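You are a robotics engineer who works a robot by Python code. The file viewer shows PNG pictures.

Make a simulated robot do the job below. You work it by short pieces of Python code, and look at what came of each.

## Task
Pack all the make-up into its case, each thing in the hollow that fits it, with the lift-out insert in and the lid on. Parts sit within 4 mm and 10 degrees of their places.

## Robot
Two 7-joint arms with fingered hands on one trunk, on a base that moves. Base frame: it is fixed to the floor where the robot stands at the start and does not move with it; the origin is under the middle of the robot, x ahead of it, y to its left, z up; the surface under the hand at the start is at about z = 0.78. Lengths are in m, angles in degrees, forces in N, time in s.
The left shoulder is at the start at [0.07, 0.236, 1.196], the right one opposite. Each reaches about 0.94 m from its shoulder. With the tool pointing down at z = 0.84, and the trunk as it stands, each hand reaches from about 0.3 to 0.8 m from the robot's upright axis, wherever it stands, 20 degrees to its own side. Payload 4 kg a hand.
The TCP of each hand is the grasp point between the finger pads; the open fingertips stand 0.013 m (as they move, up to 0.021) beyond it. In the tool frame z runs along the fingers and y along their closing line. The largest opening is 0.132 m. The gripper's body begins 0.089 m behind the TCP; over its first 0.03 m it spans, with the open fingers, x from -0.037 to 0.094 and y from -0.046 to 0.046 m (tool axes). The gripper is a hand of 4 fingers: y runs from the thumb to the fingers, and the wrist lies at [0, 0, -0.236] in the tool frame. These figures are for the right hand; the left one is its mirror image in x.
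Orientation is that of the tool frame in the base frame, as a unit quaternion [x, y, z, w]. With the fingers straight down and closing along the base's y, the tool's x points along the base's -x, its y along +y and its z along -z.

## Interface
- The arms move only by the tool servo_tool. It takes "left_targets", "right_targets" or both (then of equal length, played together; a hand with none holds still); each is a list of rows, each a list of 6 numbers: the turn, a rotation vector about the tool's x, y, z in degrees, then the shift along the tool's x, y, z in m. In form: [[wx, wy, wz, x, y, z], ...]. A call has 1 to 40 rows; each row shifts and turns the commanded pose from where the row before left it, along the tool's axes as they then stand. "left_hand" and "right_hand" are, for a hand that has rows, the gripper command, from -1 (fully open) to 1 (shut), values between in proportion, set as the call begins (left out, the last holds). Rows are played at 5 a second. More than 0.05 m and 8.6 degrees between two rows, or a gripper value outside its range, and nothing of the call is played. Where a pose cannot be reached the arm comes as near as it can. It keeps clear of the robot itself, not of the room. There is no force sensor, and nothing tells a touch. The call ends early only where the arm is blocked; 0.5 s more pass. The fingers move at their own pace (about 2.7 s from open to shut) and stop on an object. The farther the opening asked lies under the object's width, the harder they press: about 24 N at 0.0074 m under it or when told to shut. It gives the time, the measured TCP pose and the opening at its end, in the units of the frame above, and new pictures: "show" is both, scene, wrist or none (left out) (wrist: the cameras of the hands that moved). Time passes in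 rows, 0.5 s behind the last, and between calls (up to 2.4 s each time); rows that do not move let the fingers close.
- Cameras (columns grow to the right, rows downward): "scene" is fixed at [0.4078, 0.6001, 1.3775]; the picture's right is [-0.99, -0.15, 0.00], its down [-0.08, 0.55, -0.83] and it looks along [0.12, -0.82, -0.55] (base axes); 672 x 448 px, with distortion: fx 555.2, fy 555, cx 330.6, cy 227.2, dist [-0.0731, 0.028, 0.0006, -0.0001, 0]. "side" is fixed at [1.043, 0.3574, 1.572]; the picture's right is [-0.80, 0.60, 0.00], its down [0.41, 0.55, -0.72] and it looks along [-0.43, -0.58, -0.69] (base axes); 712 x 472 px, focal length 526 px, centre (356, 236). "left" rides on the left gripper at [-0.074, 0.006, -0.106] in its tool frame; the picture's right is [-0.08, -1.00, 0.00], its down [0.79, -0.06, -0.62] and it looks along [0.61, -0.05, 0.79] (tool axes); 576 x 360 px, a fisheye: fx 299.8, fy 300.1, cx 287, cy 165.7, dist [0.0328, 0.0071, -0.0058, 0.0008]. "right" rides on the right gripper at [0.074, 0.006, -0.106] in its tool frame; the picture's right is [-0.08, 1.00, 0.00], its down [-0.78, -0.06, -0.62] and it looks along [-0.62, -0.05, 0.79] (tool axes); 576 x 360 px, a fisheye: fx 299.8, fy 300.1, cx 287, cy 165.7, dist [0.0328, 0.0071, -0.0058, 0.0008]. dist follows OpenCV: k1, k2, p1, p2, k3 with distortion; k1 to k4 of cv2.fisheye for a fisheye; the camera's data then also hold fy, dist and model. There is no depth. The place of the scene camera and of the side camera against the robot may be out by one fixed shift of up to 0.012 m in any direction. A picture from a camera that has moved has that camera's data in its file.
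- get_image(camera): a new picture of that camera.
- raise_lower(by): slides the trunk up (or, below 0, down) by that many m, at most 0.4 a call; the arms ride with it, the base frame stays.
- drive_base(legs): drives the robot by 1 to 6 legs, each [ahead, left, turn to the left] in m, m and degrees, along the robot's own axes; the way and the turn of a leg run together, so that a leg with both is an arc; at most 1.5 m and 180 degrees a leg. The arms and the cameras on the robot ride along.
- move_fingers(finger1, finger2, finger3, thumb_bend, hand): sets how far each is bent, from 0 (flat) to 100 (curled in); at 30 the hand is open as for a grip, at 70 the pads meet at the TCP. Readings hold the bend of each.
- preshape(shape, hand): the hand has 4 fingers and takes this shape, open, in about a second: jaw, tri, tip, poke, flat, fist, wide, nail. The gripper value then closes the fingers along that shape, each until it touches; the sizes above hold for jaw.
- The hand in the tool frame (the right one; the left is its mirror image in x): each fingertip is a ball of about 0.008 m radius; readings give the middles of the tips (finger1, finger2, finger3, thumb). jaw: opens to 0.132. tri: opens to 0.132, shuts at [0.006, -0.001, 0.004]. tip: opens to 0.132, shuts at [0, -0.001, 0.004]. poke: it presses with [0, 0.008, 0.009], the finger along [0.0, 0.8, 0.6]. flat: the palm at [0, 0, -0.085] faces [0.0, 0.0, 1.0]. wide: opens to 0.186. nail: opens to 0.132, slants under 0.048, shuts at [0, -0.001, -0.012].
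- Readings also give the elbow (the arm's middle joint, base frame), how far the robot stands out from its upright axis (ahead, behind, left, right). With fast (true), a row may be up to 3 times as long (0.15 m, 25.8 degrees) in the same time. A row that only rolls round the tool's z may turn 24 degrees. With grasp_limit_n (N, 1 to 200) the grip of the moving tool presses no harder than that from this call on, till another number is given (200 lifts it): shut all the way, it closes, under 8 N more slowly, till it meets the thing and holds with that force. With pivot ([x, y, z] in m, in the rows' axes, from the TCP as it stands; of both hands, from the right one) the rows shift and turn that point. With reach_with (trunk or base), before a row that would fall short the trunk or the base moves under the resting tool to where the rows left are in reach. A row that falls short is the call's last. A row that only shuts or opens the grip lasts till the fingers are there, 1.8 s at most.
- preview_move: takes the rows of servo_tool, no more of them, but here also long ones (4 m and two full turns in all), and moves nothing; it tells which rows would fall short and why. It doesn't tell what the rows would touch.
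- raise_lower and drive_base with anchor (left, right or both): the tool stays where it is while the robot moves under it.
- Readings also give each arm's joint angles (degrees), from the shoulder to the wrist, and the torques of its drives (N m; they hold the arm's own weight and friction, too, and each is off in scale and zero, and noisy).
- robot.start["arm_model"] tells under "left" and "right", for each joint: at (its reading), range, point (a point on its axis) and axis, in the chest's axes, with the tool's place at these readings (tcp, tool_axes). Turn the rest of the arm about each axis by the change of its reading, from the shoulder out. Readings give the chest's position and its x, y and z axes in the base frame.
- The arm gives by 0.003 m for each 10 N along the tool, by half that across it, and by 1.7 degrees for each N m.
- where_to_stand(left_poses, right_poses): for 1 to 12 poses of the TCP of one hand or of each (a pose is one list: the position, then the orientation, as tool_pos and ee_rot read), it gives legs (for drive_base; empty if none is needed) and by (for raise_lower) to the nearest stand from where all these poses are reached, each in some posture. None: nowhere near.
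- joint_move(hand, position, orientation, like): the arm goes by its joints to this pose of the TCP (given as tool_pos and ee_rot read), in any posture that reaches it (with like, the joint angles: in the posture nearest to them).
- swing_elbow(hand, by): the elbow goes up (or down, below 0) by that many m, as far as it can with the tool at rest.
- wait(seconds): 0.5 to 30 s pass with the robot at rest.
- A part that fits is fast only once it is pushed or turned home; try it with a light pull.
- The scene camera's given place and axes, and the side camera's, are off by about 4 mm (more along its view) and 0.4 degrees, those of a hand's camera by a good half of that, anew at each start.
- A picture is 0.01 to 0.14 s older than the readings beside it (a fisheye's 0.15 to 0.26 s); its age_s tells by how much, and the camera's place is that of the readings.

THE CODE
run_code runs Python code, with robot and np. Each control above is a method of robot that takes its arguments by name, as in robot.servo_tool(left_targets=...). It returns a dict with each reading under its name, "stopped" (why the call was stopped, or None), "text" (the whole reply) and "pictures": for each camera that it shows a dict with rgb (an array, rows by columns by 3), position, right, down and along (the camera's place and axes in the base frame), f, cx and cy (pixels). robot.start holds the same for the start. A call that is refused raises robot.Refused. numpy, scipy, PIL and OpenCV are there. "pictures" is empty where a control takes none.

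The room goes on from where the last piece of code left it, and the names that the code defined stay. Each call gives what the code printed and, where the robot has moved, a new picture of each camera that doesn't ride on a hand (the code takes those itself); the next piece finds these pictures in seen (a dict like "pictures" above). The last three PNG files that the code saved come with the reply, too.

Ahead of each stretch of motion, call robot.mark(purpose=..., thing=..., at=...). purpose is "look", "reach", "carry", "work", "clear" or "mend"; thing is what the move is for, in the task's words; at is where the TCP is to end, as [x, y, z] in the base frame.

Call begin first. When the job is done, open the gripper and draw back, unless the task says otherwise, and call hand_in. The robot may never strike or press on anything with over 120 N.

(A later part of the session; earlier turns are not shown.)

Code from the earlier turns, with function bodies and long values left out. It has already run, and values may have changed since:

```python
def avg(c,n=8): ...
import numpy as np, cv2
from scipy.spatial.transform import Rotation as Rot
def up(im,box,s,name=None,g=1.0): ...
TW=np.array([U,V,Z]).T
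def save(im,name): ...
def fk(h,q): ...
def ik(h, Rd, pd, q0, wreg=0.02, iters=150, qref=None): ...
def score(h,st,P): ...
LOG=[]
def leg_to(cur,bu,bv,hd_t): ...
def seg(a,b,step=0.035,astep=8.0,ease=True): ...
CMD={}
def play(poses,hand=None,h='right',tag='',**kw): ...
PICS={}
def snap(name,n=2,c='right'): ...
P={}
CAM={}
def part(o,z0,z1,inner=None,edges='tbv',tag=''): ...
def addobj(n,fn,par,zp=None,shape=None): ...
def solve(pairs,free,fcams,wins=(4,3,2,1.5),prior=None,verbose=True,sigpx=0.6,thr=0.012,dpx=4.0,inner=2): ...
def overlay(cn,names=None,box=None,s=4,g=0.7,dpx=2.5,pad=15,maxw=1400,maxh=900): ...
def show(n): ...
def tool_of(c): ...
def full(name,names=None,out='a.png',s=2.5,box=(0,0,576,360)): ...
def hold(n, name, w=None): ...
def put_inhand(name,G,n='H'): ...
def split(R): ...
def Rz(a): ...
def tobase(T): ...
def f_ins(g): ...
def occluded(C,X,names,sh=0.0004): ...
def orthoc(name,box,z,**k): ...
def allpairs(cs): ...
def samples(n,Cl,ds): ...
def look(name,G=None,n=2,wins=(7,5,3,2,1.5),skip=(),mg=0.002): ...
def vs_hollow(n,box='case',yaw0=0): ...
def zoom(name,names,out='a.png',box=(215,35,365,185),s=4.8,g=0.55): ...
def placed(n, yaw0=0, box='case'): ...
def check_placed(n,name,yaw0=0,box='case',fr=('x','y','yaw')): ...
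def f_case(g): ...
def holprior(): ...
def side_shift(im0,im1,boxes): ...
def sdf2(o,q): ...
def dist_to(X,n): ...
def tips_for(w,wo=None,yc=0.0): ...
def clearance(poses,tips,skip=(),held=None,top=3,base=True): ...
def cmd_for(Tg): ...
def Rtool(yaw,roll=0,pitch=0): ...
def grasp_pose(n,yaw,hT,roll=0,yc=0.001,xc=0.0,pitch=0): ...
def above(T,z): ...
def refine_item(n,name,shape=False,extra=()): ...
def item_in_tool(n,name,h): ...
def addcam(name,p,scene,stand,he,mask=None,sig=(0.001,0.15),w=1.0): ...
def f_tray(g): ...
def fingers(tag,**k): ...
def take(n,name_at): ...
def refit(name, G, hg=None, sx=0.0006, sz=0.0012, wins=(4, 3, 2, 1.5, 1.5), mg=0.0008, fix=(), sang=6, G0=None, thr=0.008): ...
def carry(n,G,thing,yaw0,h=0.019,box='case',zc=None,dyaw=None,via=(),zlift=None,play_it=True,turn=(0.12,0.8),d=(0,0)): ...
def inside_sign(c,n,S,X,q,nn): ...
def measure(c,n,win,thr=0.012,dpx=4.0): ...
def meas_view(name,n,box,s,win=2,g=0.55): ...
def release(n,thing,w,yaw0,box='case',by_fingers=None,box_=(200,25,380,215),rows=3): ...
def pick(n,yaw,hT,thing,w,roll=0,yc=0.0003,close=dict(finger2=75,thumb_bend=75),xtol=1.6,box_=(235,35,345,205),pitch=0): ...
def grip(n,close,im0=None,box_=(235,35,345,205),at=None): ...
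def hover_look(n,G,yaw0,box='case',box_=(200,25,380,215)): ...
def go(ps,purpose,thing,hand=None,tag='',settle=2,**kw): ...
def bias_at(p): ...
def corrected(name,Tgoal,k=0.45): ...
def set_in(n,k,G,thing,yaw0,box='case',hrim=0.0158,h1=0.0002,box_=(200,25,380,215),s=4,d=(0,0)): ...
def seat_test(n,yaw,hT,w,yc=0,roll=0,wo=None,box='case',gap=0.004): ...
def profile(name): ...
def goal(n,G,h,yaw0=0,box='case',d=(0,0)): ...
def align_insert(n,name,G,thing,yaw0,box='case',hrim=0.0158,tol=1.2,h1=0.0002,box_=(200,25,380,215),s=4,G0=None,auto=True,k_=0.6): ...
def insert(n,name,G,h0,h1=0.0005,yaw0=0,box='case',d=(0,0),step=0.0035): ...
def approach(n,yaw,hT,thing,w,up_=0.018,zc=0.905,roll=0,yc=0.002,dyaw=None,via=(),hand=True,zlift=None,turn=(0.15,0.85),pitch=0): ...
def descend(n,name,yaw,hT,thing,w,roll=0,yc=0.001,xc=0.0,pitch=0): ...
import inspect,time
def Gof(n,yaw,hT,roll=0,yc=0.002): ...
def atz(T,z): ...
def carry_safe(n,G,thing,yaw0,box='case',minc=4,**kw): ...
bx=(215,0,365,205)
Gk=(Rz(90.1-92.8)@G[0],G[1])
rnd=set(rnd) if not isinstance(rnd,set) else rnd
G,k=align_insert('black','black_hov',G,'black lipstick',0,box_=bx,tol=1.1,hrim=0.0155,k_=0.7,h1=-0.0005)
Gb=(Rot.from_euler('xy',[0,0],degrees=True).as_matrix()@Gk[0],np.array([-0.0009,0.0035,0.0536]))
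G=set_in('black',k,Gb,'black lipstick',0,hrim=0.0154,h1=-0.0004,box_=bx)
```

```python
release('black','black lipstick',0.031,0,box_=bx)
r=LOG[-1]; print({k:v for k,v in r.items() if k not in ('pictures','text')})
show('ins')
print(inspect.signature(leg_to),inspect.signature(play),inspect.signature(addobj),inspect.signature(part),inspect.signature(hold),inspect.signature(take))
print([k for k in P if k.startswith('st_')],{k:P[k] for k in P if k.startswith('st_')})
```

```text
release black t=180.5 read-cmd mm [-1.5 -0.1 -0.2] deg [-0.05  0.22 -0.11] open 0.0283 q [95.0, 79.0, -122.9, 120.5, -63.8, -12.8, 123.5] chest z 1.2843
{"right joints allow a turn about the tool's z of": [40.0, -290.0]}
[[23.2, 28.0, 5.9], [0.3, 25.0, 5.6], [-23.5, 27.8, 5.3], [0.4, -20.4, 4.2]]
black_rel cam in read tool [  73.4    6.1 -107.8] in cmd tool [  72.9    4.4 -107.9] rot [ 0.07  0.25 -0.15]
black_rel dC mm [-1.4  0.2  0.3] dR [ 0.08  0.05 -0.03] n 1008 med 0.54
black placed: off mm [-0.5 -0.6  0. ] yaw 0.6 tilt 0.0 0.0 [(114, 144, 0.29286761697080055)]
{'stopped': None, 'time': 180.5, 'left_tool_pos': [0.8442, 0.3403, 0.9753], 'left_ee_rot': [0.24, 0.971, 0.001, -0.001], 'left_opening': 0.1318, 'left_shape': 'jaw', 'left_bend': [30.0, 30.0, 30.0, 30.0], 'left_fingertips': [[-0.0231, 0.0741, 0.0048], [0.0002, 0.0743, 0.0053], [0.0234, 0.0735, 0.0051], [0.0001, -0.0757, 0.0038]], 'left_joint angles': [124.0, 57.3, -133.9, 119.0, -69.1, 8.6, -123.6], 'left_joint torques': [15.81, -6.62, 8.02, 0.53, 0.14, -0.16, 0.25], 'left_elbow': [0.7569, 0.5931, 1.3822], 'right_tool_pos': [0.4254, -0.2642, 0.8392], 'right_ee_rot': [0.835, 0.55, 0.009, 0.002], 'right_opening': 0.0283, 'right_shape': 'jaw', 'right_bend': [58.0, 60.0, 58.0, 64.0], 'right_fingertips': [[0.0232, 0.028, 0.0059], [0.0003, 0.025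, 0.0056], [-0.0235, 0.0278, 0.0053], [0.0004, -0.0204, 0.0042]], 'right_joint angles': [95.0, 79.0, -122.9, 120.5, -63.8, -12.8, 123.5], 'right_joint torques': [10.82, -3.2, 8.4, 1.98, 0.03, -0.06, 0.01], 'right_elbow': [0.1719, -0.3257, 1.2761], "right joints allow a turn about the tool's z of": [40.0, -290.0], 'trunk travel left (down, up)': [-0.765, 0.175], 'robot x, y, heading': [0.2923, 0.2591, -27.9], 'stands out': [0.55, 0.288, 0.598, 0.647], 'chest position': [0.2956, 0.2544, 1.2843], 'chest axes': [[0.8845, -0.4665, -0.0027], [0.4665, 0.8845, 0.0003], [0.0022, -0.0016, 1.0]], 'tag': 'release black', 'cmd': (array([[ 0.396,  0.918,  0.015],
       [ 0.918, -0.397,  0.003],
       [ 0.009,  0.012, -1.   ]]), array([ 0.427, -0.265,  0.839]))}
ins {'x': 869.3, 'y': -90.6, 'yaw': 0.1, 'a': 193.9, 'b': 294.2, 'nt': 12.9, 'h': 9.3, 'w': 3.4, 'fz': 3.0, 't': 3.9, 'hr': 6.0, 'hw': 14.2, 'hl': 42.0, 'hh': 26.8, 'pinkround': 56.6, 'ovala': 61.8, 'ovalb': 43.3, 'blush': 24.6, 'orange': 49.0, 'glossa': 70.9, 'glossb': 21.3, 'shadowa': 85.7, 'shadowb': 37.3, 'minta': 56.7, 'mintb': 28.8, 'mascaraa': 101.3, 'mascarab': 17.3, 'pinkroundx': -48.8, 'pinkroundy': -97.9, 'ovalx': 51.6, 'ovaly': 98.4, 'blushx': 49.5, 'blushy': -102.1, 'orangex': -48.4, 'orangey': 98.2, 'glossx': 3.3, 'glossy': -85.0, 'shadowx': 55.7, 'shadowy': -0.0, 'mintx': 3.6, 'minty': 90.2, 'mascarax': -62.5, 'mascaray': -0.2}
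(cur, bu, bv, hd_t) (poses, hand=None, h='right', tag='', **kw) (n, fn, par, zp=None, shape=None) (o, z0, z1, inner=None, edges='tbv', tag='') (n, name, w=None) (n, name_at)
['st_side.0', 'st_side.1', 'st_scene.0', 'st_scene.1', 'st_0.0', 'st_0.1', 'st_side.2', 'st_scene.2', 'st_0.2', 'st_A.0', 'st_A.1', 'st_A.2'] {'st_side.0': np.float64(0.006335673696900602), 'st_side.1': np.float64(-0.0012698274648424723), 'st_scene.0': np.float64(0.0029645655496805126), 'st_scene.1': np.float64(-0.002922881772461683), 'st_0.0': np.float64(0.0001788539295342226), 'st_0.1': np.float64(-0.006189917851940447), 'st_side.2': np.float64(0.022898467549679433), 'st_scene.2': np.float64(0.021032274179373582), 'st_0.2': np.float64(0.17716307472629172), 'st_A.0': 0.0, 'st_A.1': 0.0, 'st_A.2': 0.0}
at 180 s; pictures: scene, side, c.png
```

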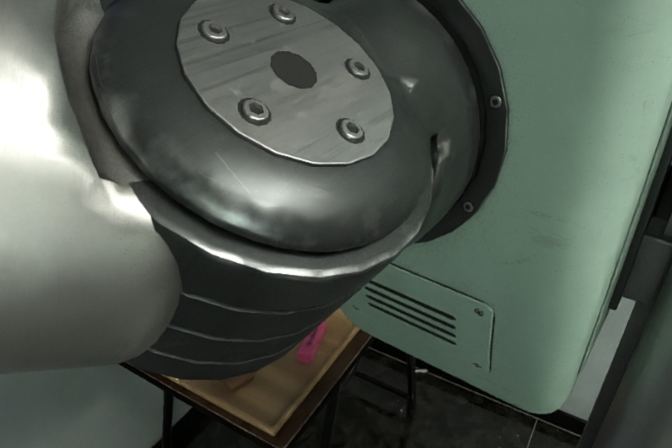

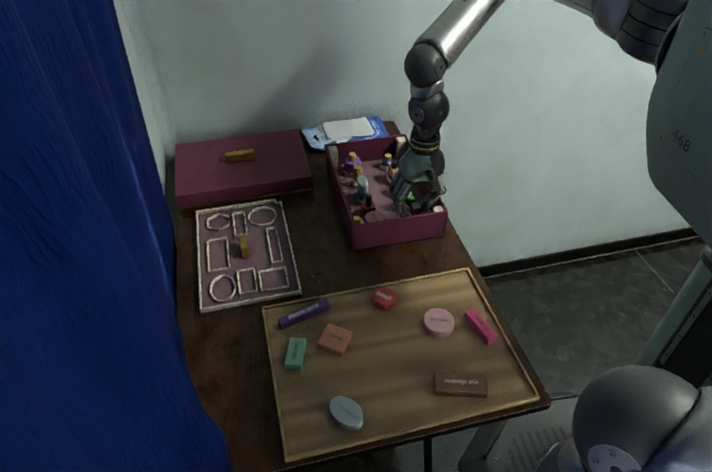

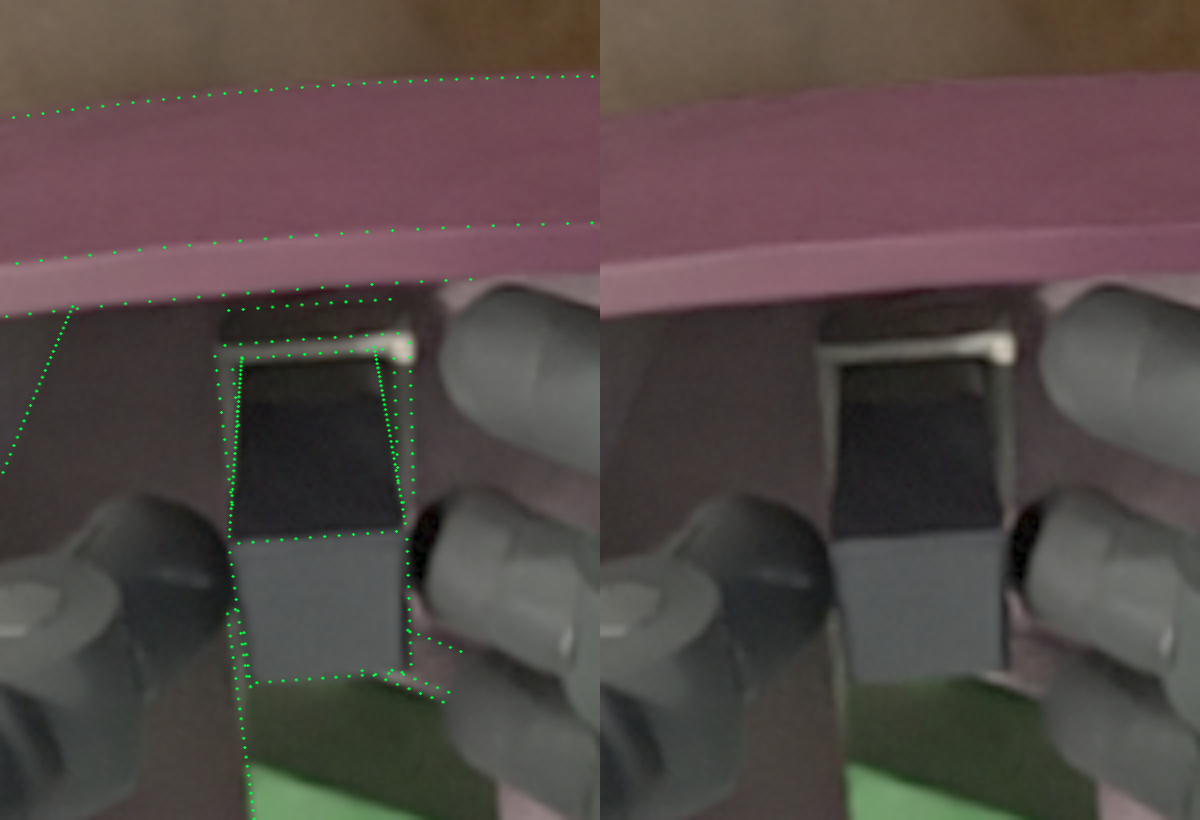

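```python
flats=['pinkround','gloss','shadow','oval','blush','orange','mint','mascara']
for n in flats: show(n)
for r in LOG:
    if r.get('tag') in ('in blue','in black','at black','in purple','release purple','at beige'): print(r['tag'],np.round(np.array(r['right_elbow'])@TW,3),np.round(np.array(r['chest position'])@TW,3),r['right_joint angles'],r['stands out'])
import dis
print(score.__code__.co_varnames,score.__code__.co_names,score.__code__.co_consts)
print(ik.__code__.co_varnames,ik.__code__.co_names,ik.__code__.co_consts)
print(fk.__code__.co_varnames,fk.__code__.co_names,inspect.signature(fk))
print(robot.start['arm_model']['right'])
```

```text
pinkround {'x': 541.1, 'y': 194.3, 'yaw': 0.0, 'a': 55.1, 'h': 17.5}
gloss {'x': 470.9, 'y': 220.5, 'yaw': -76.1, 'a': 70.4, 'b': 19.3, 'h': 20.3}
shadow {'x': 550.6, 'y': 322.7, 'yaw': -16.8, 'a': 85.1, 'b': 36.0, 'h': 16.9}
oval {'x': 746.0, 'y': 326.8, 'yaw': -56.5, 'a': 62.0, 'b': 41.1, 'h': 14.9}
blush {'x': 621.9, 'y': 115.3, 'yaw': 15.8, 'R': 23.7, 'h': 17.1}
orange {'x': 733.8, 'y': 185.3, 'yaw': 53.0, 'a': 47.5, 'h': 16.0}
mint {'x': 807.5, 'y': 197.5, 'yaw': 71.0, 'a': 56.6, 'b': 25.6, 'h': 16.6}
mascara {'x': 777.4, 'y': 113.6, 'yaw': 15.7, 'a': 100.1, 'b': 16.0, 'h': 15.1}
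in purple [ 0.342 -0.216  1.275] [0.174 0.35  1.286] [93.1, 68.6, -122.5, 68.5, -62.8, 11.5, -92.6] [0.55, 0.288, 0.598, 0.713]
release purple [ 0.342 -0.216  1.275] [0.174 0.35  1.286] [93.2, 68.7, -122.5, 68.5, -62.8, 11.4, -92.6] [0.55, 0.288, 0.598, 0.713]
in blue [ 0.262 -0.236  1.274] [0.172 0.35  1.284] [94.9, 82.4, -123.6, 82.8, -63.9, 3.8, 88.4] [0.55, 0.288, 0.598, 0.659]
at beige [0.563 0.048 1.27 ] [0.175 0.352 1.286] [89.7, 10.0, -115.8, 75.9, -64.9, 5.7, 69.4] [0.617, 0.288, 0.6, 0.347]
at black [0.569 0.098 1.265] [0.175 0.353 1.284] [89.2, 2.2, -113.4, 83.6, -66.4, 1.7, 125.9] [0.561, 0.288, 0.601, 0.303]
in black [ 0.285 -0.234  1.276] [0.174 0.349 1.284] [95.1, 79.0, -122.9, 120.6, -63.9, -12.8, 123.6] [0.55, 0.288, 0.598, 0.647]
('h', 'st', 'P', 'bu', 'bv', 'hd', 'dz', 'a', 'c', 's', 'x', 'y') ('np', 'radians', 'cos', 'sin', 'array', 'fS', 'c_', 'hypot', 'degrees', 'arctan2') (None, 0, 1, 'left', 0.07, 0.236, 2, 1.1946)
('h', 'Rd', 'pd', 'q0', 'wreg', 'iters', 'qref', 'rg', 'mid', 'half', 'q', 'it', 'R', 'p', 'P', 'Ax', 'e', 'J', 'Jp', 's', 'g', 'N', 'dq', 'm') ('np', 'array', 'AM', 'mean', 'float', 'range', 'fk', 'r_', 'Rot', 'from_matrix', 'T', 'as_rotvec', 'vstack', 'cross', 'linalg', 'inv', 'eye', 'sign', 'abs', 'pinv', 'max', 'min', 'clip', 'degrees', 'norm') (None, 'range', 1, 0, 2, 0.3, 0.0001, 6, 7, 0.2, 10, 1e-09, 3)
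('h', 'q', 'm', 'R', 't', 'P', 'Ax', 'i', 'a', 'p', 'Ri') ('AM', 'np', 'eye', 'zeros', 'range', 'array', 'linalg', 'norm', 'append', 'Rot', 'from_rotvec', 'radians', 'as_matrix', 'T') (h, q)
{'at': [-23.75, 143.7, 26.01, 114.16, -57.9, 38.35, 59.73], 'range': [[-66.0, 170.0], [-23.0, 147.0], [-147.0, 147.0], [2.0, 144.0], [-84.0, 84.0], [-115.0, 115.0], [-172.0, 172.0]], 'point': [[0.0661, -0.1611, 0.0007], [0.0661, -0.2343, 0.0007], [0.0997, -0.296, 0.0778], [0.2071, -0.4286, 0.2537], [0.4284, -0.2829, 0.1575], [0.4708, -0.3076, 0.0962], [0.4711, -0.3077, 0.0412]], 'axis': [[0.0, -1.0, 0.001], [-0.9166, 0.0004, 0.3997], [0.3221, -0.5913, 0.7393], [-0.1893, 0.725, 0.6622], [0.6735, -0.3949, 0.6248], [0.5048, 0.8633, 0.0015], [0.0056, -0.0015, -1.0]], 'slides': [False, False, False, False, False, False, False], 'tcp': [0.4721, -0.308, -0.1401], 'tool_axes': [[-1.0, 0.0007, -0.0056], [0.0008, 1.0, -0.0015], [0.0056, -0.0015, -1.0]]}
at 180 s; pictures: none, as the robot has not moved
```

```python
def to_chest(st,R,p):
    bu,bv,hd,cz=st; Rc=Rz(hd); return Rc.T@R, Rc.T@(np.array(p)-[bu,bv,cz])
RG=np.array(robot.start['arm_model']['right']['range'])
q_now=np.array(LOG[-1]['right_joint angles'])
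def Rt_table(yaw,roll=0,pitch=0):
    return Rtool(yaw,roll,pitch)
print(np.round(Rtool(0),2)); 
Rt,pt=tool_of(CAM['black_rel']); Rc,pc=to_chest((0.174,0.349,-5,1.2843),Rt,pt); out=ik('right',Rc,pc,q_now,qref=q_now); print(out)
```

```text
[[-1. -0.  0.]
 [ 0.  1.  0.]
 [ 0.  0. -1.]]
(array([ 69.584,  79.995, -94.305, 119.613, -69.457, -14.384, 122.452]), np.float64(1.2412670766236366e-16), array([ 0.151, -0.571, -0.033]))
at 180 s; pictures: none, as the robot has not moved
```

```python
from scipy.optimize import least_squares
def sol_q3(Rc,pc,q3,q0):
    def f(x):
        q=np.r_[x[:2],q3,x[2:]]; R,p,Pp,Ax=fk('right',q)
        return np.r_[(p-pc)*100,Rot.from_matrix(R@Rc.T).as_rotvec()*20]
    s=least_squares(f,np.r_[q0[:2],q0[3:]],max_nfev=30,xtol=1e-4,ftol=1e-4)
    q=np.r_[s.x[:2],q3,s.x[2:]]; return q,np.abs(s.fun).max()
def marg(q): 
    m=np.minimum(q-RG[:,0],RG[:,1]-q); return m[:6].min(),int(m[:6].argmin())+1
def test(st,p,yaw=0,q3s=(-135,-125,-115,-105,-95),roll=0,pitch=0):
    Rc,pc=to_chest(st,Rtool(yaw,roll,pitch),p); out=[]; q0=np.array([92,50,-120,80,-66,0,40-yaw])
    for q3 in q3s:
        q,e=sol_q3(Rc,pc,q3,q0)
        if e<0.1:
            el=Rz(st[2])@fk('right',q)[2][3]+[st[0],st[1],st[3]]; out.append((q3,np.round(q).astype(int).tolist(),round(marg(q)[0]),marg(q)[1],np.round(el,3).tolist()))
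    return out
stA=(0.174,0.35,-5,1.2843)
for o in test(stA,(0.495,-0.299,0.824),-91): print(o)
stB=(0.168,0.24,0,1.295)
for nm,p,yaw in [('ins',(0.870,-0.091,0.80),-90),('ins up',(0.870,-0.091,0.90),-90),('oval h',(0.49,-0.287,0.87),0),('oval',(0.746,0.327,0.80),0),('shadow',(0.55,0.323,0.80),0),('shadow up',(0.55,0.323,0.90),0),('gloss',(0.471,0.22,0.80),0),('gloss up',(0.471,0.22,0.90),0),('mint',(0.807,0.197,0.80),0)]:
    print(nm)
    for o in test(stB,p,yaw): print('  ',o)
```

```text
(-135, [104, 83, -135, 84, -59, 5, 88], 12, 3, [0.258, -0.236, 1.28])
(-125, [95, 84, -125, 84, -61, 4, 87], 22, 3, [0.255, -0.236, 1.274])
(-115, [87, 84, -115, 83, -62, 3, 86], 22, 5, [0.252, -0.236, 1.269])
(-105, [78, 84, -105, 83, -63, 2, 85], 21, 5, [0.25, -0.236, 1.264])
(-95, [69, 85, -95, 83, -64, 1, 85], 20, 5, [0.248, -0.236, 1.26])
ins
ins up
   (-135, [87, 11, -135, 20, -67, 41, 109], 12, 3, [0.578, -0.038, 1.257])
oval h
   (-135, [116, 97, -135, 110, -73, -9, 13], 11, 5, [0.227, -0.342, 1.268])
   (-125, [105, 96, -125, 110, -71, -8, 14], 13, 5, [0.23, -0.343, 1.277])
   (-115, [94, 95, -115, 110, -70, -8, 14], 14, 5, [0.233, -0.343, 1.283])
   (-105, [83, 95, -105, 111, -69, -7, 14], 15, 5, [0.235, -0.343, 1.288])
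   (-95, [72, 95, -95, 111, -68, -7, 15], 16, 5, [0.236, -0.343, 1.293])
oval
   (-135, [83, -21, -135, 39, -55, 27, 72], 2, 2, [0.545, 0.152, 1.236])
   (-125, [79, -21, -125, 32, -63, 19, 61], 2, 2, [0.54, 0.154, 1.218])
   (-115, [75, -22, -115, 25, -69, 11, 52], 1, 2, [0.532, 0.162, 1.205])
   (-105, [72, -24, -105, 16, -73, 3, 42], -1, 2, [0.522, 0.176, 1.197])
   (-95, [71, -26, -95, 10, -74, -6, 35], -3, 2, [0.517, 0.184, 1.196])
shadow
   (-135, [98, -17, -135, 94, -42, 5, 109], 6, 2, [0.561, 0.126, 1.318])
   (-125, [90, -10, -125, 92, -55, -1, 102], 13, 2, [0.571, 0.093, 1.276])
   (-115, [81, -6, -115, 90, -66, -8, 96], 17, 2, [0.571, 0.069, 1.232])
   (-105, [73, -3, -105, 88, -75, -16, 90], 9, 5, [0.563, 0.052, 1.19])
   (-95, [65, -1, -95, 85, -83, -24, 86], 1, 5, [0.549, 0.044, 1.15])
shadow up
   (-135, [119, -19, -135, 105, -31, 15, 120], 4, 2, [0.525, 0.14, 1.435])
   (-125, [109, -11, -125, 103, -48, 11, 112], 12, 2, [0.556, 0.099, 1.391])
   (-115, [99, -6, -115, 101, -63, 5, 106], 17, 2, [0.574, 0.071, 1.34])
   (-105, [90, -3, -105, 99, -75, -2, 102], 9, 5, [0.58, 0.053, 1.288])
   (-95, [80, -1, -95, 97, -86, -10, 98], -2, 5, [0.576, 0.044, 1.237])
gloss
   (-135, [96, -3, -135, 118, -46, -14, 113], 12, 3, [0.58, 0.047, 1.309])
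   (-125, [87, 5, -125, 116, -59, -18, 108], 22, 3, [0.581, 0.004, 1.259])
   (-115, [78, 10, -115, 115, -70, -22, 104], 14, 5, [0.57, -0.027, 1.209])
   (-105, [69, 13, -105, 114, -80, -27, 101], 4, 5, [0.553, -0.045, 1.163])
   (-95, [60, 15, -95, 113, -90, -32, 99], -6, 5, [0.53, -0.054, 1.12])
gloss up
   (-135, [120, -8, -135, 129, -34, -2, 124], 12, 3, [0.54, 0.077, 1.448])
   (-125, [109, 1, -125, 128, -51, -5, 120], 16, 4, [0.569, 0.024, 1.392])
   (-115, [98, 7, -115, 127, -66, -8, 117], 17, 4, [0.581, -0.011, 1.332])
   (-105, [87, 11, -105, 126, -79, -11, 114], 5, 5, [0.58, -0.032, 1.273])
   (-95, [77, 13, -95, 125, -91, -15, 113], -7, 5, [0.57, -0.042, 1.216])
mint
   (-135, [84, -8, -135, 40, -53, 28, 60], 12, 3, [0.572, 0.074, 1.239])
   (-125, [80, -7, -125, 34, -62, 21, 50], 16, 2, [0.568, 0.076, 1.222])
   (-115, [77, -8, -115, 28, -68, 14, 41], 15, 2, [0.563, 0.082, 1.209])
   (-105, [75, -9, -105, 21, -71, 6, 33], 13, 5, [0.558, 0.093, 1.199])
   (-95, [73, -13, -95, 11, -73, -2, 24], 9, 4, [0.551, 0.112, 1.196])
at 180 s; pictures: none, as the robot has not moved
```

```python
AMr=robot.start['arm_model']['right']
AXS=np.array(AMr['axis']); AXS/=np.linalg.norm(AXS,axis=1)[:,None]; PTS=np.array(AMr['point']); AT=np.array(AMr['at']); TCP0=np.array(AMr['tcp']); TAX=np.array(AMr['tool_axes']).T
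def fkv(Q):
    N=len(Q); R=np.tile(np.eye(3),(N,1,1)); t=np.zeros((N,3)); Ps=[];As=[]
    for i in range(7):
        Ps.append(R@PTS[i]+t); As.append(R@AXS[i])
        Ri=Rot.from_rotvec(np.radians(Q[:,i]-AT[i])[:,None]*AXS[i]).as_matrix()
        t=t+np.einsum('nij,nj->ni',R,PTS[i]-Ri@PTS[i]); R=R@Ri
    return R@TAX,R@TCP0+t,np.stack(Ps,1),np.stack(As,1)
R_,p_,_,_=fkv(q_now[None]); R2,p2,_,_=fk('right',q_now); print(np.abs(R_[0]-R2).max(),np.abs(p_[0]-p2).max())
def ikv(pc,q3,zdir=(0,0,-1),it=30):
    N=len(pc); az=np.degrees(np.arctan2(pc[:,1]+0.234,pc[:,0]-0.066))
    Q=np.tile([92,50,q3,75,-66,0,40.],(N,1)); Q[:,1]=np.clip(40-az,-10,130); idx=[0,1,3,4,5]
    for k in range(it):
        R,p,Pp,Ax=fkv(Q); z=R[:,:,2]
        e=np.c_[pc-p,0.3*(np.array(zdir)-z)]
        J=np.concatenate([np.cross(Ax,p[:,None]-Pp),0.3*np.cross(Ax,z[:,None])],2).transpose(0,2,1)[:,:,idx]
        dq=np.linalg.solve(J.transpose(0,2,1)@J+1e-5*np.eye(5),np.einsum('nij,ni->nj',J,e)[...,None])[...,0]
        dq=np.degrees(dq); dq*=np.minimum(1,12/np.maximum(np.abs(dq).max(1),1e-9))[:,None]; Q[:,idx]+=dq
    ok=np.abs(e).max(1)<5e-4
    m=np.minimum(Q-RG[:,0],RG[:,1]-Q)[:,:6]; m[:,3]=np.minimum(m[:,3],(Q[:,3]-10)*0.6)
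    return np.where(ok,m.min(1),-30),Q,Pp[:,3]
gx=np.arange(0.2,0.80,0.01); gy=np.arange(-0.66,0.22,0.01); gz=np.arange(-0.58,-0.29,0.02)
GX,GY,GZ=np.meshgrid(gx,gy,gz,indexing='ij'); pc=np.c_[GX.ravel(),GY.ravel(),GZ.ravel()]
t0=time.time(); MM=np.max([ikv(pc,q3,it=18)[0] for q3 in (-133,-120,-105)],0).reshape(GX.shape); print(time.time()-t0)
from scipy.interpolate import RegularGridInterpolator as RGI
fM=RGI((gx,gy,gz),MM,bounds_error=False,fill_value=-30)
import matplotlib
```

```text
0.0 1.1102230246251565e-16
35.655935764312744
Traceback (most recent call last):
  File "code110", line 28, in <module>
    import matplotlib
ModuleNotFoundError: No module named 'matplotlib'
at 180 s; pictures: none, as the robot has not moved
```

```python
def mst(st,pts):
    bu,bv,hd,cz=st; return fM((np.array(pts)-[bu,bv,cz])@Rz(hd))
pts_ins=[(0.870,-0.091,0.80),(0.870,-0.091,0.86),(0.80,-0.11,0.905),(0.542,-0.189,0.905),(0.542,-0.189,0.868)]
pts_fl=[(P[n+'.x'],P[n+'.y'],z) for n in flats for z in (0.80,0.86)]
pts_ho=[(0.542-P['ins.'+n+'x'],-0.189-P['ins.'+n+'y'],z) for n in flats for z in (0.865,0.905)]
pts_lid=[(0.842,-0.37,0.835),(0.842,-0.37,0.88),(0.75,-0.27,0.94),(0.542,-0.189,0.95),(0.542,-0.189,0.90)]
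def best(groups,bus=(0.17,),top=5):
    res=[]
    for bu in bus:
      for bv in np.arange(-0.1,0.42,0.01):
        for hd in np.arange(-25,36,2.5):
            tot=[];czs=[]
            for g in groups:
                c=[(mst((bu,bv,hd,cz),g).min(),cz) for cz in np.arange(1.20,1.37,0.01)]; c=max(c); tot.append(c[0]); czs.append(round(c[1],2))
            res.append((round(min(tot),1),bu,round(bv,2),hd,czs,np.round(tot,1).tolist()))
    res.sort(key=lambda x:-x[0])
    for r_ in res[:top]: print(r_)
    return res
t0=time.time()
print('ins+flats, one height'); r1=best([pts_ins+pts_fl+pts_ho])
print('ins, flats two heights'); r2=best([pts_ins,pts_fl+pts_ho])
print('lid'); r3=best([pts_lid]); print(time.time()-t0)
print('A', mst(stA,pts_fl).round(0), mst(stA,pts_ho).round(0))
```

```text
ins+flats, one height
(np.float64(8.6), 0.17, np.float64(0.23), np.float64(12.5), [np.float64(1.36)], [8.6])
(np.float64(8.4), 0.17, np.float64(0.2), np.float64(12.5), [np.float64(1.37)], [8.4])
(np.float64(8.4), 0.17, np.float64(0.25), np.float64(10.0), [np.float64(1.34)], [8.4])
(np.float64(8.0), 0.17, np.float64(0.22), np.float64(12.5), [np.float64(1.36)], [8.0])
(np.float64(8.0), 0.17, np.float64(0.27), np.float64(10.0), [np.float64(1.32)], [8.0])
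ins, flats two heights
(np.float64(12.3), 0.17, np.float64(0.26), np.float64(10.0), [np.float64(1.32), np.float64(1.37)], [12.3, 12.9])
(np.float64(12.1), 0.17, np.float64(0.25), np.float64(10.0), [np.float64(1.32), np.float64(1.37)], [13.5, 12.1])
(np.float64(11.5), 0.17, np.float64(0.24), np.float64(10.0), [np.float64(1.32), np.float64(1.37)], [13.3, 11.5])
(np.float64(11.3), 0.17, np.float64(0.27), np.float64(10.0), [np.float64(1.31), np.float64(1.37)], [11.3, 13.7])
(np.float64(10.9), 0.17, np.float64(0.23), np.float64(10.0), [np.float64(1.32), np.float64(1.37)], [13.2, 10.9])
lid
(np.float64(17.5), 0.17, np.float64(-0.1), np.float64(5.0), [np.float64(1.36)], [17.5])
(np.float64(16.8), 0.17, np.float64(-0.09), np.float64(5.0), [np.float64(1.36)], [16.8])
(np.float64(16.7), 0.17, np.float64(-0.1), np.float64(2.5), [np.float64(1.33)], [16.7])
(np.float64(16.7), 0.17, np.float64(-0.1), np.float64(7.5), [np.float64(1.37)], [16.7])
(np.float64(16.4), 0.17, np.float64(-0.1), np.float64(0.0), [np.float64(1.3)], [16.4])
28.70361018180847
A [22. 20. 18. 12. 23. 24. 17. 19. 24. 21. 24. 22. 19. 18. 24. 20.] [17. 14. 16. 14. 14.  6. 14.  6. 15. 10. 17. 14. 16. 12. 17. 14.]
at 180 s; pictures: none, as the robot has not moved
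```

```python
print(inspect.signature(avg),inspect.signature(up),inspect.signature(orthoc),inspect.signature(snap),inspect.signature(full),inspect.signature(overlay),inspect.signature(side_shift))
print(list(PICS.keys())[:30]); print([k for k in CAM if 'side' in k or 'scene' in k])
im=seen['side']['rgb']
g=lambda a,gm=0.6: (255*(a/255.)**gm).astype(np.uint8)
import cv2
crop=lambda a,b,s: cv2.resize(np.ascontiguousarray(a[b[1]:b[3],b[0]:b[2]]),None,fx=s,fy=s,interpolation=cv2.INTER_CUBIC)
save(np.hstack([g(crop(im,(380,240,712,472),3)),g(crop(robot.start['pictures']['side']['rgb'],(380,240,712,472),3))]),'a.png')
save(g(crop(robot.start['pictures']['scene']['rgb'],(0,0,672,448),2)),'b.png')
print(robot.start['stands out'])
```

```text
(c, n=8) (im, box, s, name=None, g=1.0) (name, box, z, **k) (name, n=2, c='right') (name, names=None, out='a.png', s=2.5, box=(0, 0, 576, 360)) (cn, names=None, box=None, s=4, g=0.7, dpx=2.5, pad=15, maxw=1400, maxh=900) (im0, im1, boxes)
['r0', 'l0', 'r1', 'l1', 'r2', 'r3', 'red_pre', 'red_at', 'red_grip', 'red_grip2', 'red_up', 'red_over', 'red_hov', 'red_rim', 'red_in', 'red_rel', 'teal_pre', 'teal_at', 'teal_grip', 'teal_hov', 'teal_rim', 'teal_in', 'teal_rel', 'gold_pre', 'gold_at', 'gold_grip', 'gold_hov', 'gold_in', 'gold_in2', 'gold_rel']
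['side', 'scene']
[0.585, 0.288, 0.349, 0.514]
at 180 s; pictures: a.png, b.png
```

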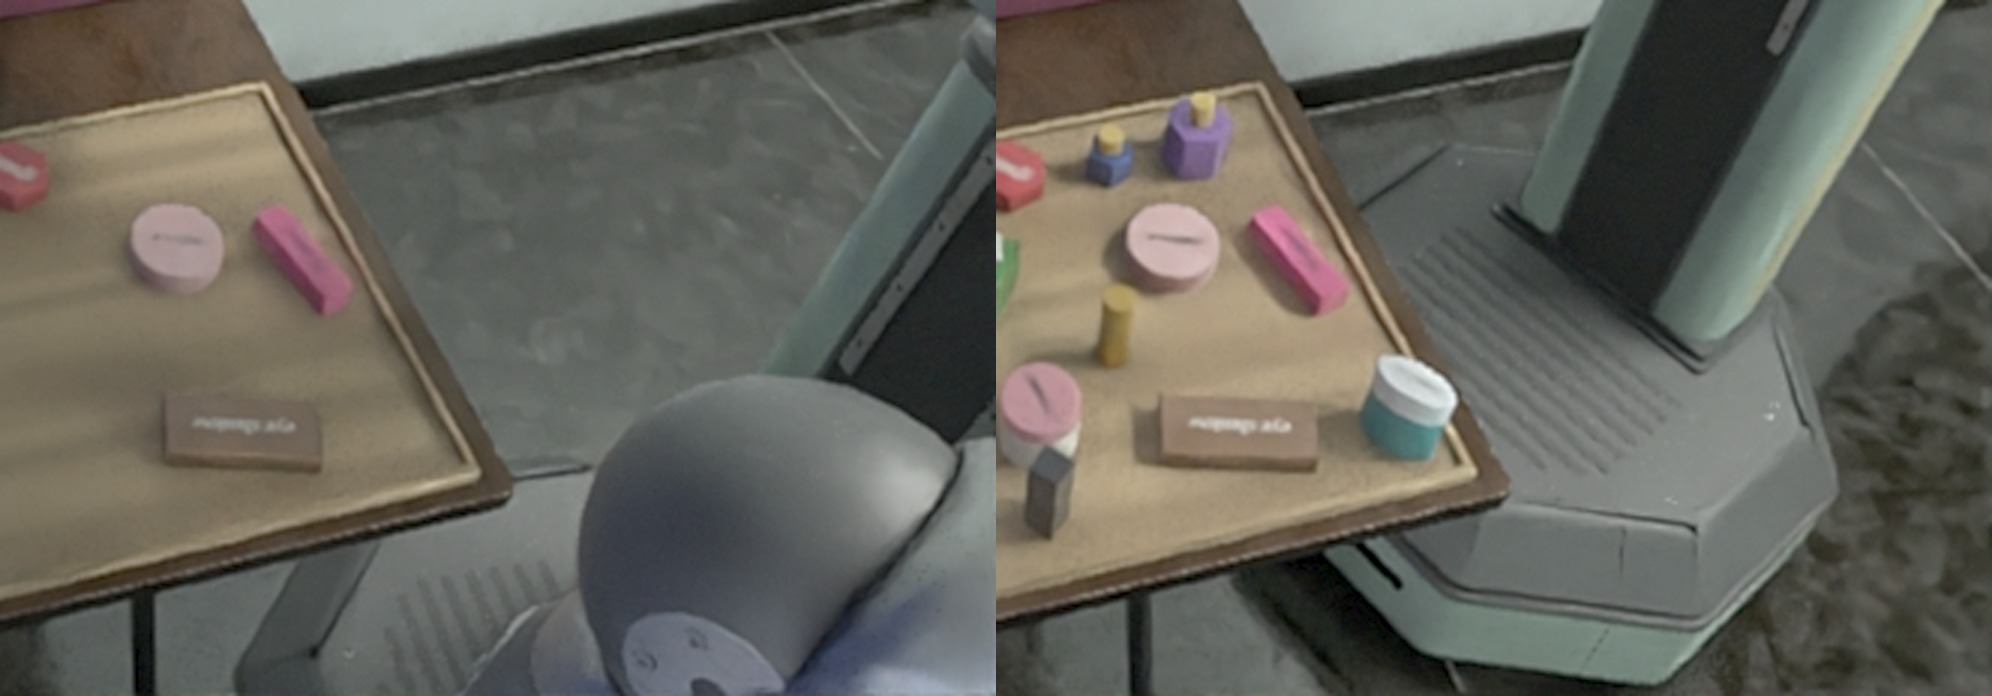

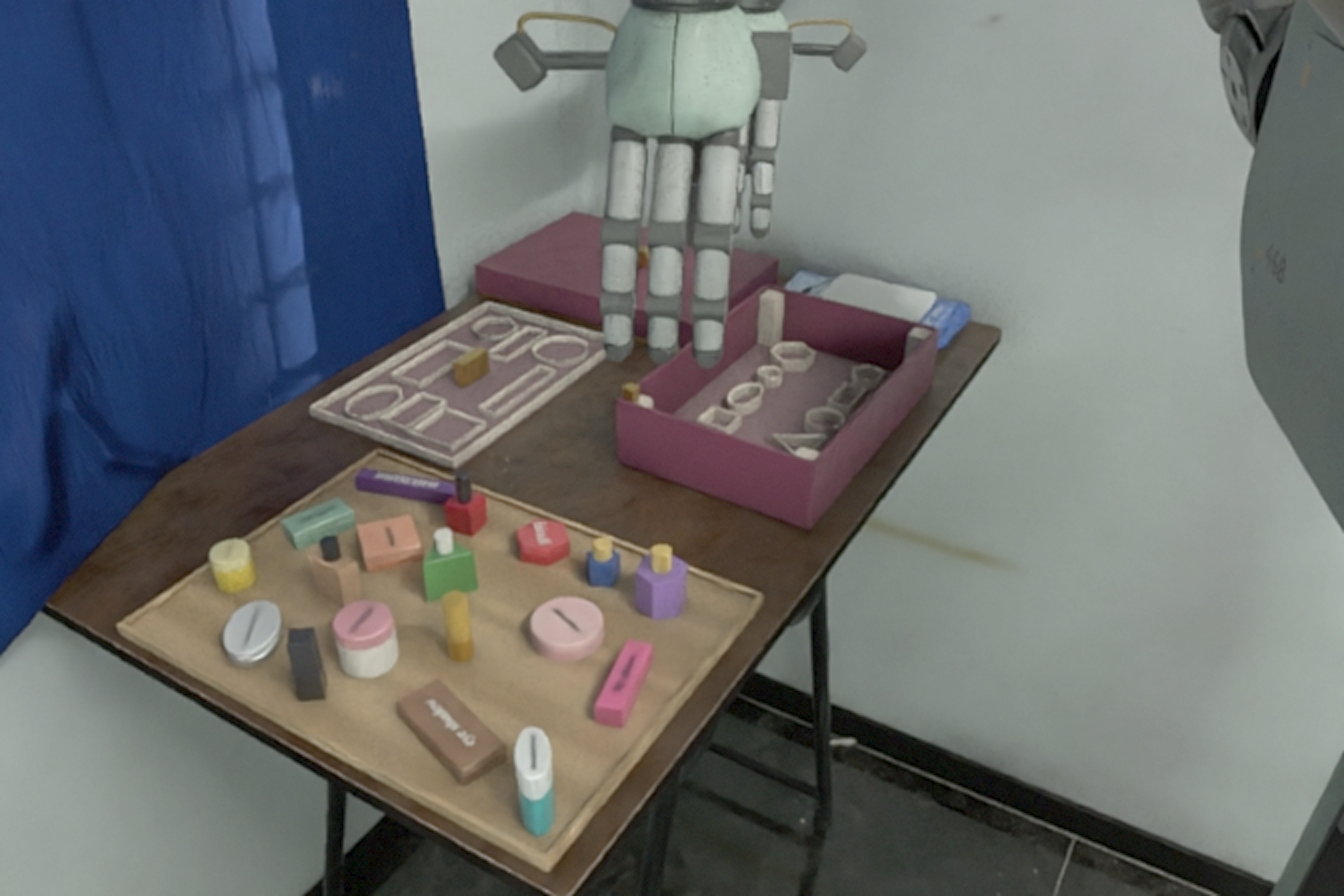

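```python
for st in [(0.167,0.25,10),(0.167,0.24,10),(0.167,0.25,12)]:
    print(st)
    for cz in (1.285,1.30,1.32,1.34,1.36):
        s=st+(cz,); print(' ',cz,mst(s,pts_ins).round(0),mst(s,pts_fl).round(0),mst(s,pts_ho).round(0))
def pose_list(p,yaw):
    R,t=tobase((Rtool(yaw),np.array(p))); return list(t)+list(Rot.from_matrix(R).as_quat())
pl=[pose_list(pts_ins[0],-90),pose_list(pts_ins[3],90),pose_list((0.746,0.327,0.80),0),pose_list((0.55,0.323,0.80),0),pose_list((0.49,-0.287,0.87),0),pose_list((0.471,0.22,0.80),0)]
r=robot.where_to_stand(right_poses=pl); print(r['text'])
print(leg_to(LOG[-1]['robot x, y, heading'],0.165,0.25,10), np.array([0.2923,0.2591,0])@TW)
```

```text
(0.167, 0.25, 10)
  1.285 [15. 17. 14.  5. 14.] [21. 18. 18. 12. 23. 24. 23. 21. 24. 19. 25. 22. 24. 20. 25. 21.] [15. 10. 14.  5. 17.  5. 18.  4.  7.  3. 14.  6. 16.  5. 14.  6.]
  1.3 [14. 18. 16.  9. 17.] [22. 20. 18. 13. 23. 24. 23. 21. 25. 20. 26. 22. 24. 21. 26. 22.] [17. 13. 16.  8. 18. 10. 22.  9.  9.  5. 18.  9. 19.  9. 17.  9.]
  1.32 [11. 17. 18. 13. 22.] [23. 20. 19. 16. 24. 23. 22. 22. 27. 22. 27. 24. 25. 22. 27. 23.] [21. 14. 19. 12. 20. 15. 28. 16. 11.  7. 22. 13. 24. 14. 21. 13.]
  1.34 [-3. 15. 20. 18. 26.] [25. 21. 20. 18. 24. 23. 21. 23. 27. 23. 27. 25. 24. 23. 27. 25.] [24. 17. 22. 16. 23. 18. 33. 22. 14.  9. 26. 18. 29. 19. 24. 17.]
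  1.36 [-30.  14.  23.  22.  29.] [26. 22. 22. 18. 25. 23. 19. 23. 27. 25. 27. 26. 21. 24. 27. 26.] [26. 21. 24. 19. 25. 20. 37. 28. 16. 11. 29. 22. 33. 24. 27. 21.]
(0.167, 0.24, 10)
  1.285 [16. 17. 14.  5. 14.] [21. 19. 18. 13. 23. 25. 22. 21. 24. 20. 25. 22. 23. 20. 25. 21.] [15. 11. 14.  6. 15.  5. 18.  4.  6.  2. 14.  6. 16.  5. 14.  6.]
  1.3 [14. 19. 16.  9. 17.] [22. 20. 18. 15. 23. 24. 21. 21. 25. 21. 26. 22. 24. 21. 26. 22.] [17. 13. 16.  9. 17. 10. 22.  9.  8.  4. 17.  9. 19.  9. 17.  9.]
  1.32 [12. 18. 18. 13. 21.] [23. 20. 19. 17. 24. 24. 20. 22. 27. 22. 27. 24. 25. 22. 27. 23.] [21. 15. 18. 13. 19. 14. 28. 16. 11.  6. 22. 13. 24. 14. 21. 13.]
  1.34 [-5. 16. 20. 18. 25.] [25. 21. 20. 18. 24. 23. 19. 22. 27. 23. 27. 25. 23. 23. 27. 25.] [24. 17. 21. 16. 21. 17. 33. 22. 13.  8. 25. 17. 28. 19. 24. 17.]
  1.36 [-26.  14.  23.  22.  29.] [26. 22. 22. 18. 25. 23. 17. 21. 27. 25. 27. 26. 20. 24. 27. 26.] [26. 21. 23. 18. 24. 19. 36. 28. 16. 11. 29. 22. 33. 24. 27. 21.]
(0.167, 0.25, 12)
  1.285 [17. 18. 14.  5. 15.] [21. 17. 17. 10. 23. 24. 23. 21. 24. 19. 25. 21. 24. 21. 25. 21.] [14.  8. 14.  5. 16.  5. 19.  3.  6.  2. 15.  5. 16.  4. 14.  6.]
  1.3 [15. 19. 16.  9. 18.] [22. 19. 18. 12. 23. 23. 24. 22. 25. 20. 26. 22. 25. 21. 26. 22.] [17. 11. 16.  8. 18. 10. 24.  9.  8.  4. 18.  9. 20.  9. 17.  9.]
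  1.32 [14. 20. 18. 14. 23.] [23. 20. 19. 15. 24. 23. 25. 22. 27. 22. 27. 23. 26. 23. 27. 23.] [20. 14. 18. 13. 20. 15. 30. 17. 11.  6. 23. 14. 26. 15. 21. 13.]
  1.34 [11. 18. 20. 19. 27.] [25. 21. 20. 17. 24. 23. 24. 23. 27. 23. 27. 25. 26. 24. 27. 25.] [24. 17. 21. 16. 22. 18. 35. 24. 13.  8. 27. 18. 30. 20. 25. 17.]
  1.36 [-16.  15.  23.  23.  30.] [26. 22. 22. 18. 25. 23. 23. 24. 27. 25. 27. 26. 24. 25. 27. 26.] [26. 20. 23. 18. 24. 20. 38. 30. 16. 11. 31. 23. 35. 26. 28. 21.]
legs: [[0.0, -0.15, 0.0], [0.0, 0.0, 30.0]]
by: -0.1
[-0.008441628277343618, -0.10215421859753171, 15.1] [0.169 0.352 0.   ]
at 180 s; pictures: scene, side
```

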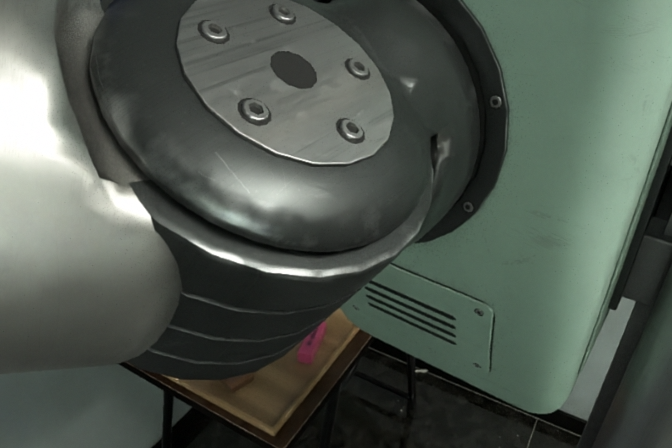

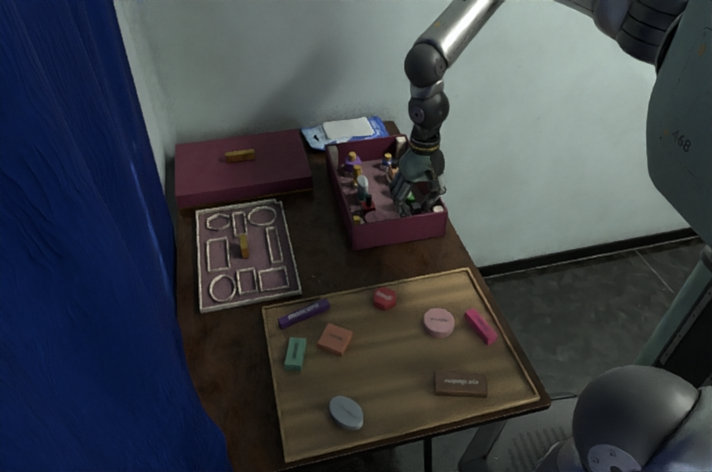

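```python
T0=CMD['right']; T1=(T0[0],T0[1]+[0,0,0.038])
ps=seg(T0,T1,0.014); print(len(ps),clearance(ps,tips_for(0.031)))
go(ps,'clear','black lipstick',tag='lift out',settle=0)
leg=leg_to(LOG[-1]['robot x, y, heading'],0.164,0.255,11); print(leg)
# where the TCP will ride to
def ride(T,xyh,leg,dz=0):
    x,y,h=xyh; c=np.array([x,y,0.]); c2=c+Rz(h)@[leg[0],leg[1],0]
    return Rz(leg[2])@T[0], c2+Rz(leg[2])@(T[1]-c)+[0,0,dz]
Tn=ride(CMD['right'],LOG[-1]['robot x, y, heading'],leg,0.04); print(np.round(Tn[1]@TW,3))
robot.mark(purpose='reach',thing='lift-out insert',at=[float(v) for v in Tn[1]])
r=robot.raise_lower(by=0.04); print(r['stopped'],r['chest position'],r['right_tool_pos'])
r=robot.drive_base(legs=[[float(v) for v in leg]]); print(r['text'])
r['tag']='drive B'; rB=r
```

```text
4 [('black_p::f2', 4.6, 0), ('case:wall:f1', 7.1, 0), ('green_p::f3', 21.7, 0)]
lift out t=181.7 read-cmd mm [-0.8  1.7 -1.6] deg [-0.12  0.31  0.05] open 0.0297 q [98.8, 81.3, -119.2, 123.7, -70.8, -10.0, 125.8] chest z 1.2843
{"right joints allow a turn about the tool's z of": [40.0, -300.0]}
[-0.009985888886607393, -0.09702160118978799, 16.099999999999998]
[ 0.584 -0.067  0.917]
None [0.2975, 0.2568, 1.3239] [0.4272, -0.2651, 0.9169]
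time: 184.6
left_tool_pos: [0.7574, 0.4013, 1.0139]
left_ee_rot: [0.1, 0.995, 0.0, 0.0]
left_opening: 0.1318
left_shape: jaw
left_bend: [30.0, 30.0, 30.0, 30.0]
left_fingertips: [[-0.0231, 0.0741, 0.0048], [0.0002, 0.0743, 0.0053], [0.0234, 0.0735, 0.0051], [0.0001, -0.0757, 0.0038]]
left_joint angles: [124.3, 57.3, -133.9, 119.1, -69.2, 8.8, -123.5]
left_joint torques: [15.52, -7.16, 8.23, 0.24, 0.08, -0.12, 0.32]
left_elbow: [0.6009, 0.6264, 1.4225]
right_tool_pos: [0.5252, -0.2933, 0.9159]
right_ee_rot: [0.75, 0.662, 0.007, 0.0]
right_opening: 0.0297
right_shape: jaw
right_bend: [61.0, 60.0, 60.0, 61.0]
right_fingertips: [[0.023, 0.0225, 0.0052], [0.0002, 0.0238, 0.0062], [-0.0233, 0.0236, 0.0046], [0.0006, -0.0254, 0.004]]
right_joint angles: [101.1, 80.9, -121.5, 123.9, -70.8, -9.8, 126.2]
right_joint torques: [10.54, -4.14, 9.04, 1.83, 0.04, -0.07, -0.01]
right_elbow: [0.2827, -0.4249, 1.3224]
trunk travel left (down, up): [-0.803, 0.137]
robot x, y, heading: [0.2524, 0.1708, -11.5]
stands out: [0.55, 0.288, 0.597, 0.65]
chest position: [0.2528, 0.1682, 1.3236]
chest axes: [[0.9795, -0.2012, -0.0028], [0.2012, 0.9796, 0.0011], [0.0025, -0.0016, 1.0]]
at 185 s; pictures: scene, side
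```

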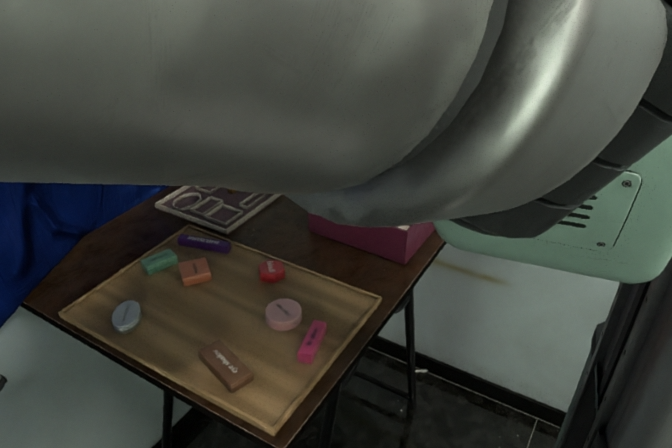

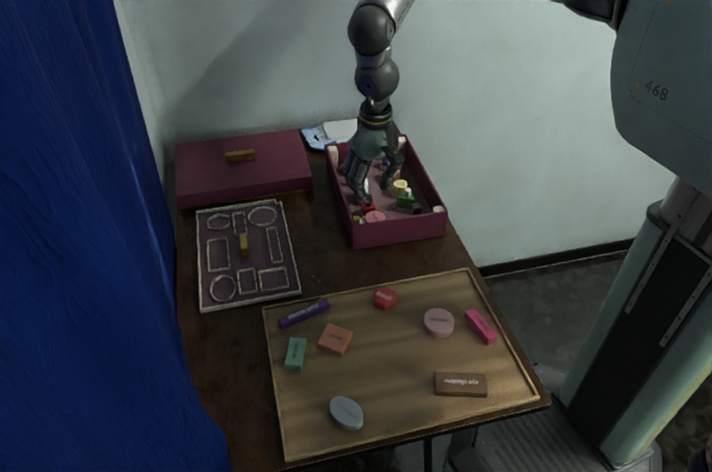

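```python
x0,y0_,h0=LOG[-1]['robot x, y, heading']; x1,y1,h1=rB['robot x, y, heading']
Tr=(Rz(h1-h0)@CMD['right'][0], np.array([x1,y1,0])+Rz(h1-h0)@(CMD['right'][1]-[x0,y0_,0])+[0,0,0.04])
Tm=(Rot.from_quat(rB['right_ee_rot']).as_matrix(),np.array(rB['right_tool_pos']))
print((Tm[1]-Tr[1])*1000,np.degrees(Rot.from_matrix(Tm[0]@Tr[0].T).as_rotvec()))
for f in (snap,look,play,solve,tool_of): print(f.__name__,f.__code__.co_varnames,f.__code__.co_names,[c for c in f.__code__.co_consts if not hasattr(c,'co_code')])
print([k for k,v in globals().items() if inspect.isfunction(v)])
```

```text
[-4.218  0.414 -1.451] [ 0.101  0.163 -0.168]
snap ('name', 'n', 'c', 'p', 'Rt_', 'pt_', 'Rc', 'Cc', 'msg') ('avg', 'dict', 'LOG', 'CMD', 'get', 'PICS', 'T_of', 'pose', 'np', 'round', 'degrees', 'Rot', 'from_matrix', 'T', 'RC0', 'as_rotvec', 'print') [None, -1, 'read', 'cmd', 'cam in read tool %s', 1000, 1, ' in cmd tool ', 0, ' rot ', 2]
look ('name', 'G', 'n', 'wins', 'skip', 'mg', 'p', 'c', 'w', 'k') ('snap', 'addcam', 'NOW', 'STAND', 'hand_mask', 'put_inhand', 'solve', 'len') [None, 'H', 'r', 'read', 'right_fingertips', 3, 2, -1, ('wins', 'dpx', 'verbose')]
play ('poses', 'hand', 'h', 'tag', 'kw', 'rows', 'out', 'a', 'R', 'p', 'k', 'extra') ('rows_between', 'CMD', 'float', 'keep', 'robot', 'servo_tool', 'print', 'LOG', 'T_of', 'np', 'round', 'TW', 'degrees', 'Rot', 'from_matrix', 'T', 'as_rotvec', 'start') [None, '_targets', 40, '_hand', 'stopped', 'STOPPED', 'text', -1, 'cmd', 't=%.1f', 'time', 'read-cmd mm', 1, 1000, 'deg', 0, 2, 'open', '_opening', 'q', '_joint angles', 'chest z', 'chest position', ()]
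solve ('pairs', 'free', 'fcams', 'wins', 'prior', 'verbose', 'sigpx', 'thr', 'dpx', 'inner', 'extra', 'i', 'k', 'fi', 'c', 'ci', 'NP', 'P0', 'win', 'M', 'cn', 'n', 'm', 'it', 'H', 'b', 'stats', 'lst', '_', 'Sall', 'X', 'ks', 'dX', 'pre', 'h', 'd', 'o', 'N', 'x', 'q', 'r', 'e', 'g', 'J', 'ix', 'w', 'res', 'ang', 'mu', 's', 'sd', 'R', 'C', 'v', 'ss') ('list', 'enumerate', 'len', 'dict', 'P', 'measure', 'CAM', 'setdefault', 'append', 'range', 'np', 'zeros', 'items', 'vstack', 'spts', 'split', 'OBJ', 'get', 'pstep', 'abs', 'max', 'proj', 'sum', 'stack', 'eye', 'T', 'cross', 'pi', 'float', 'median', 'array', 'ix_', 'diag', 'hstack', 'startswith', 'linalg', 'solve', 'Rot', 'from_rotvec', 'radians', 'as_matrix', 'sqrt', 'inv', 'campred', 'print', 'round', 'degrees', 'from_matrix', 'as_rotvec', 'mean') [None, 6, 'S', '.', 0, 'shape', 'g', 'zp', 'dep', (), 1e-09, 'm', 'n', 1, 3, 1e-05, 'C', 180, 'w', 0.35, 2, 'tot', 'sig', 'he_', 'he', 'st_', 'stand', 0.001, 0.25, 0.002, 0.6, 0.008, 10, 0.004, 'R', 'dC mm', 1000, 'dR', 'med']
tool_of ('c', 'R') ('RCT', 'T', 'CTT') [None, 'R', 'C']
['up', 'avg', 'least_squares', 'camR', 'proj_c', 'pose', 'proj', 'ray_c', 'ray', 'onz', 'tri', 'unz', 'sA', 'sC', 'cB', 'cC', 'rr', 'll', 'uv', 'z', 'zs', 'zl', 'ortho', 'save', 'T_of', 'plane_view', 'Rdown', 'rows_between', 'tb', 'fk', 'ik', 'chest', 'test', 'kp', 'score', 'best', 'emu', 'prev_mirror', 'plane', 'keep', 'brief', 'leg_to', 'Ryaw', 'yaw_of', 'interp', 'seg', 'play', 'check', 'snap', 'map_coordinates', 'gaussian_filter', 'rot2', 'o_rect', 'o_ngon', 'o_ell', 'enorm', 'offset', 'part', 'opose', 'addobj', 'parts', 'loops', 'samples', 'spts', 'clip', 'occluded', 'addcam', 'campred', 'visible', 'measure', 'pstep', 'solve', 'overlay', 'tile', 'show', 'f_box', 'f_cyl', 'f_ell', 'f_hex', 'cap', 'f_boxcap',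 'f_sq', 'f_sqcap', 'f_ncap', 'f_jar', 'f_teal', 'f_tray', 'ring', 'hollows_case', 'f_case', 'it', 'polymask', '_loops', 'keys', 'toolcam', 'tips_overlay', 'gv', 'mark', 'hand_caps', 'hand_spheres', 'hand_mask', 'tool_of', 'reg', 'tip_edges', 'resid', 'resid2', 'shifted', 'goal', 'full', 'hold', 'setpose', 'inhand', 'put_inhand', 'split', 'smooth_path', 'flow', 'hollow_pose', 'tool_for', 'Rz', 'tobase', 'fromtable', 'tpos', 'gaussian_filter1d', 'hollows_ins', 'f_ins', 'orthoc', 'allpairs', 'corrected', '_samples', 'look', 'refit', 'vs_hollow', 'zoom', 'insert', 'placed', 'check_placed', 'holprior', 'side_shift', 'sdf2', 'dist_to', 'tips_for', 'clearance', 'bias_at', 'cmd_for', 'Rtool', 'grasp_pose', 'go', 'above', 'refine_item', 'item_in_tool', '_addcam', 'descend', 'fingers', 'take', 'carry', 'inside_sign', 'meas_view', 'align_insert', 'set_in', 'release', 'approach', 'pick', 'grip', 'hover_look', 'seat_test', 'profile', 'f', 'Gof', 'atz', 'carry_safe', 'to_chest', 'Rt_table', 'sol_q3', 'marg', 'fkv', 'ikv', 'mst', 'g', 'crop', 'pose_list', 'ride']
at 185 s; pictures: none, as the robot has not moved
```

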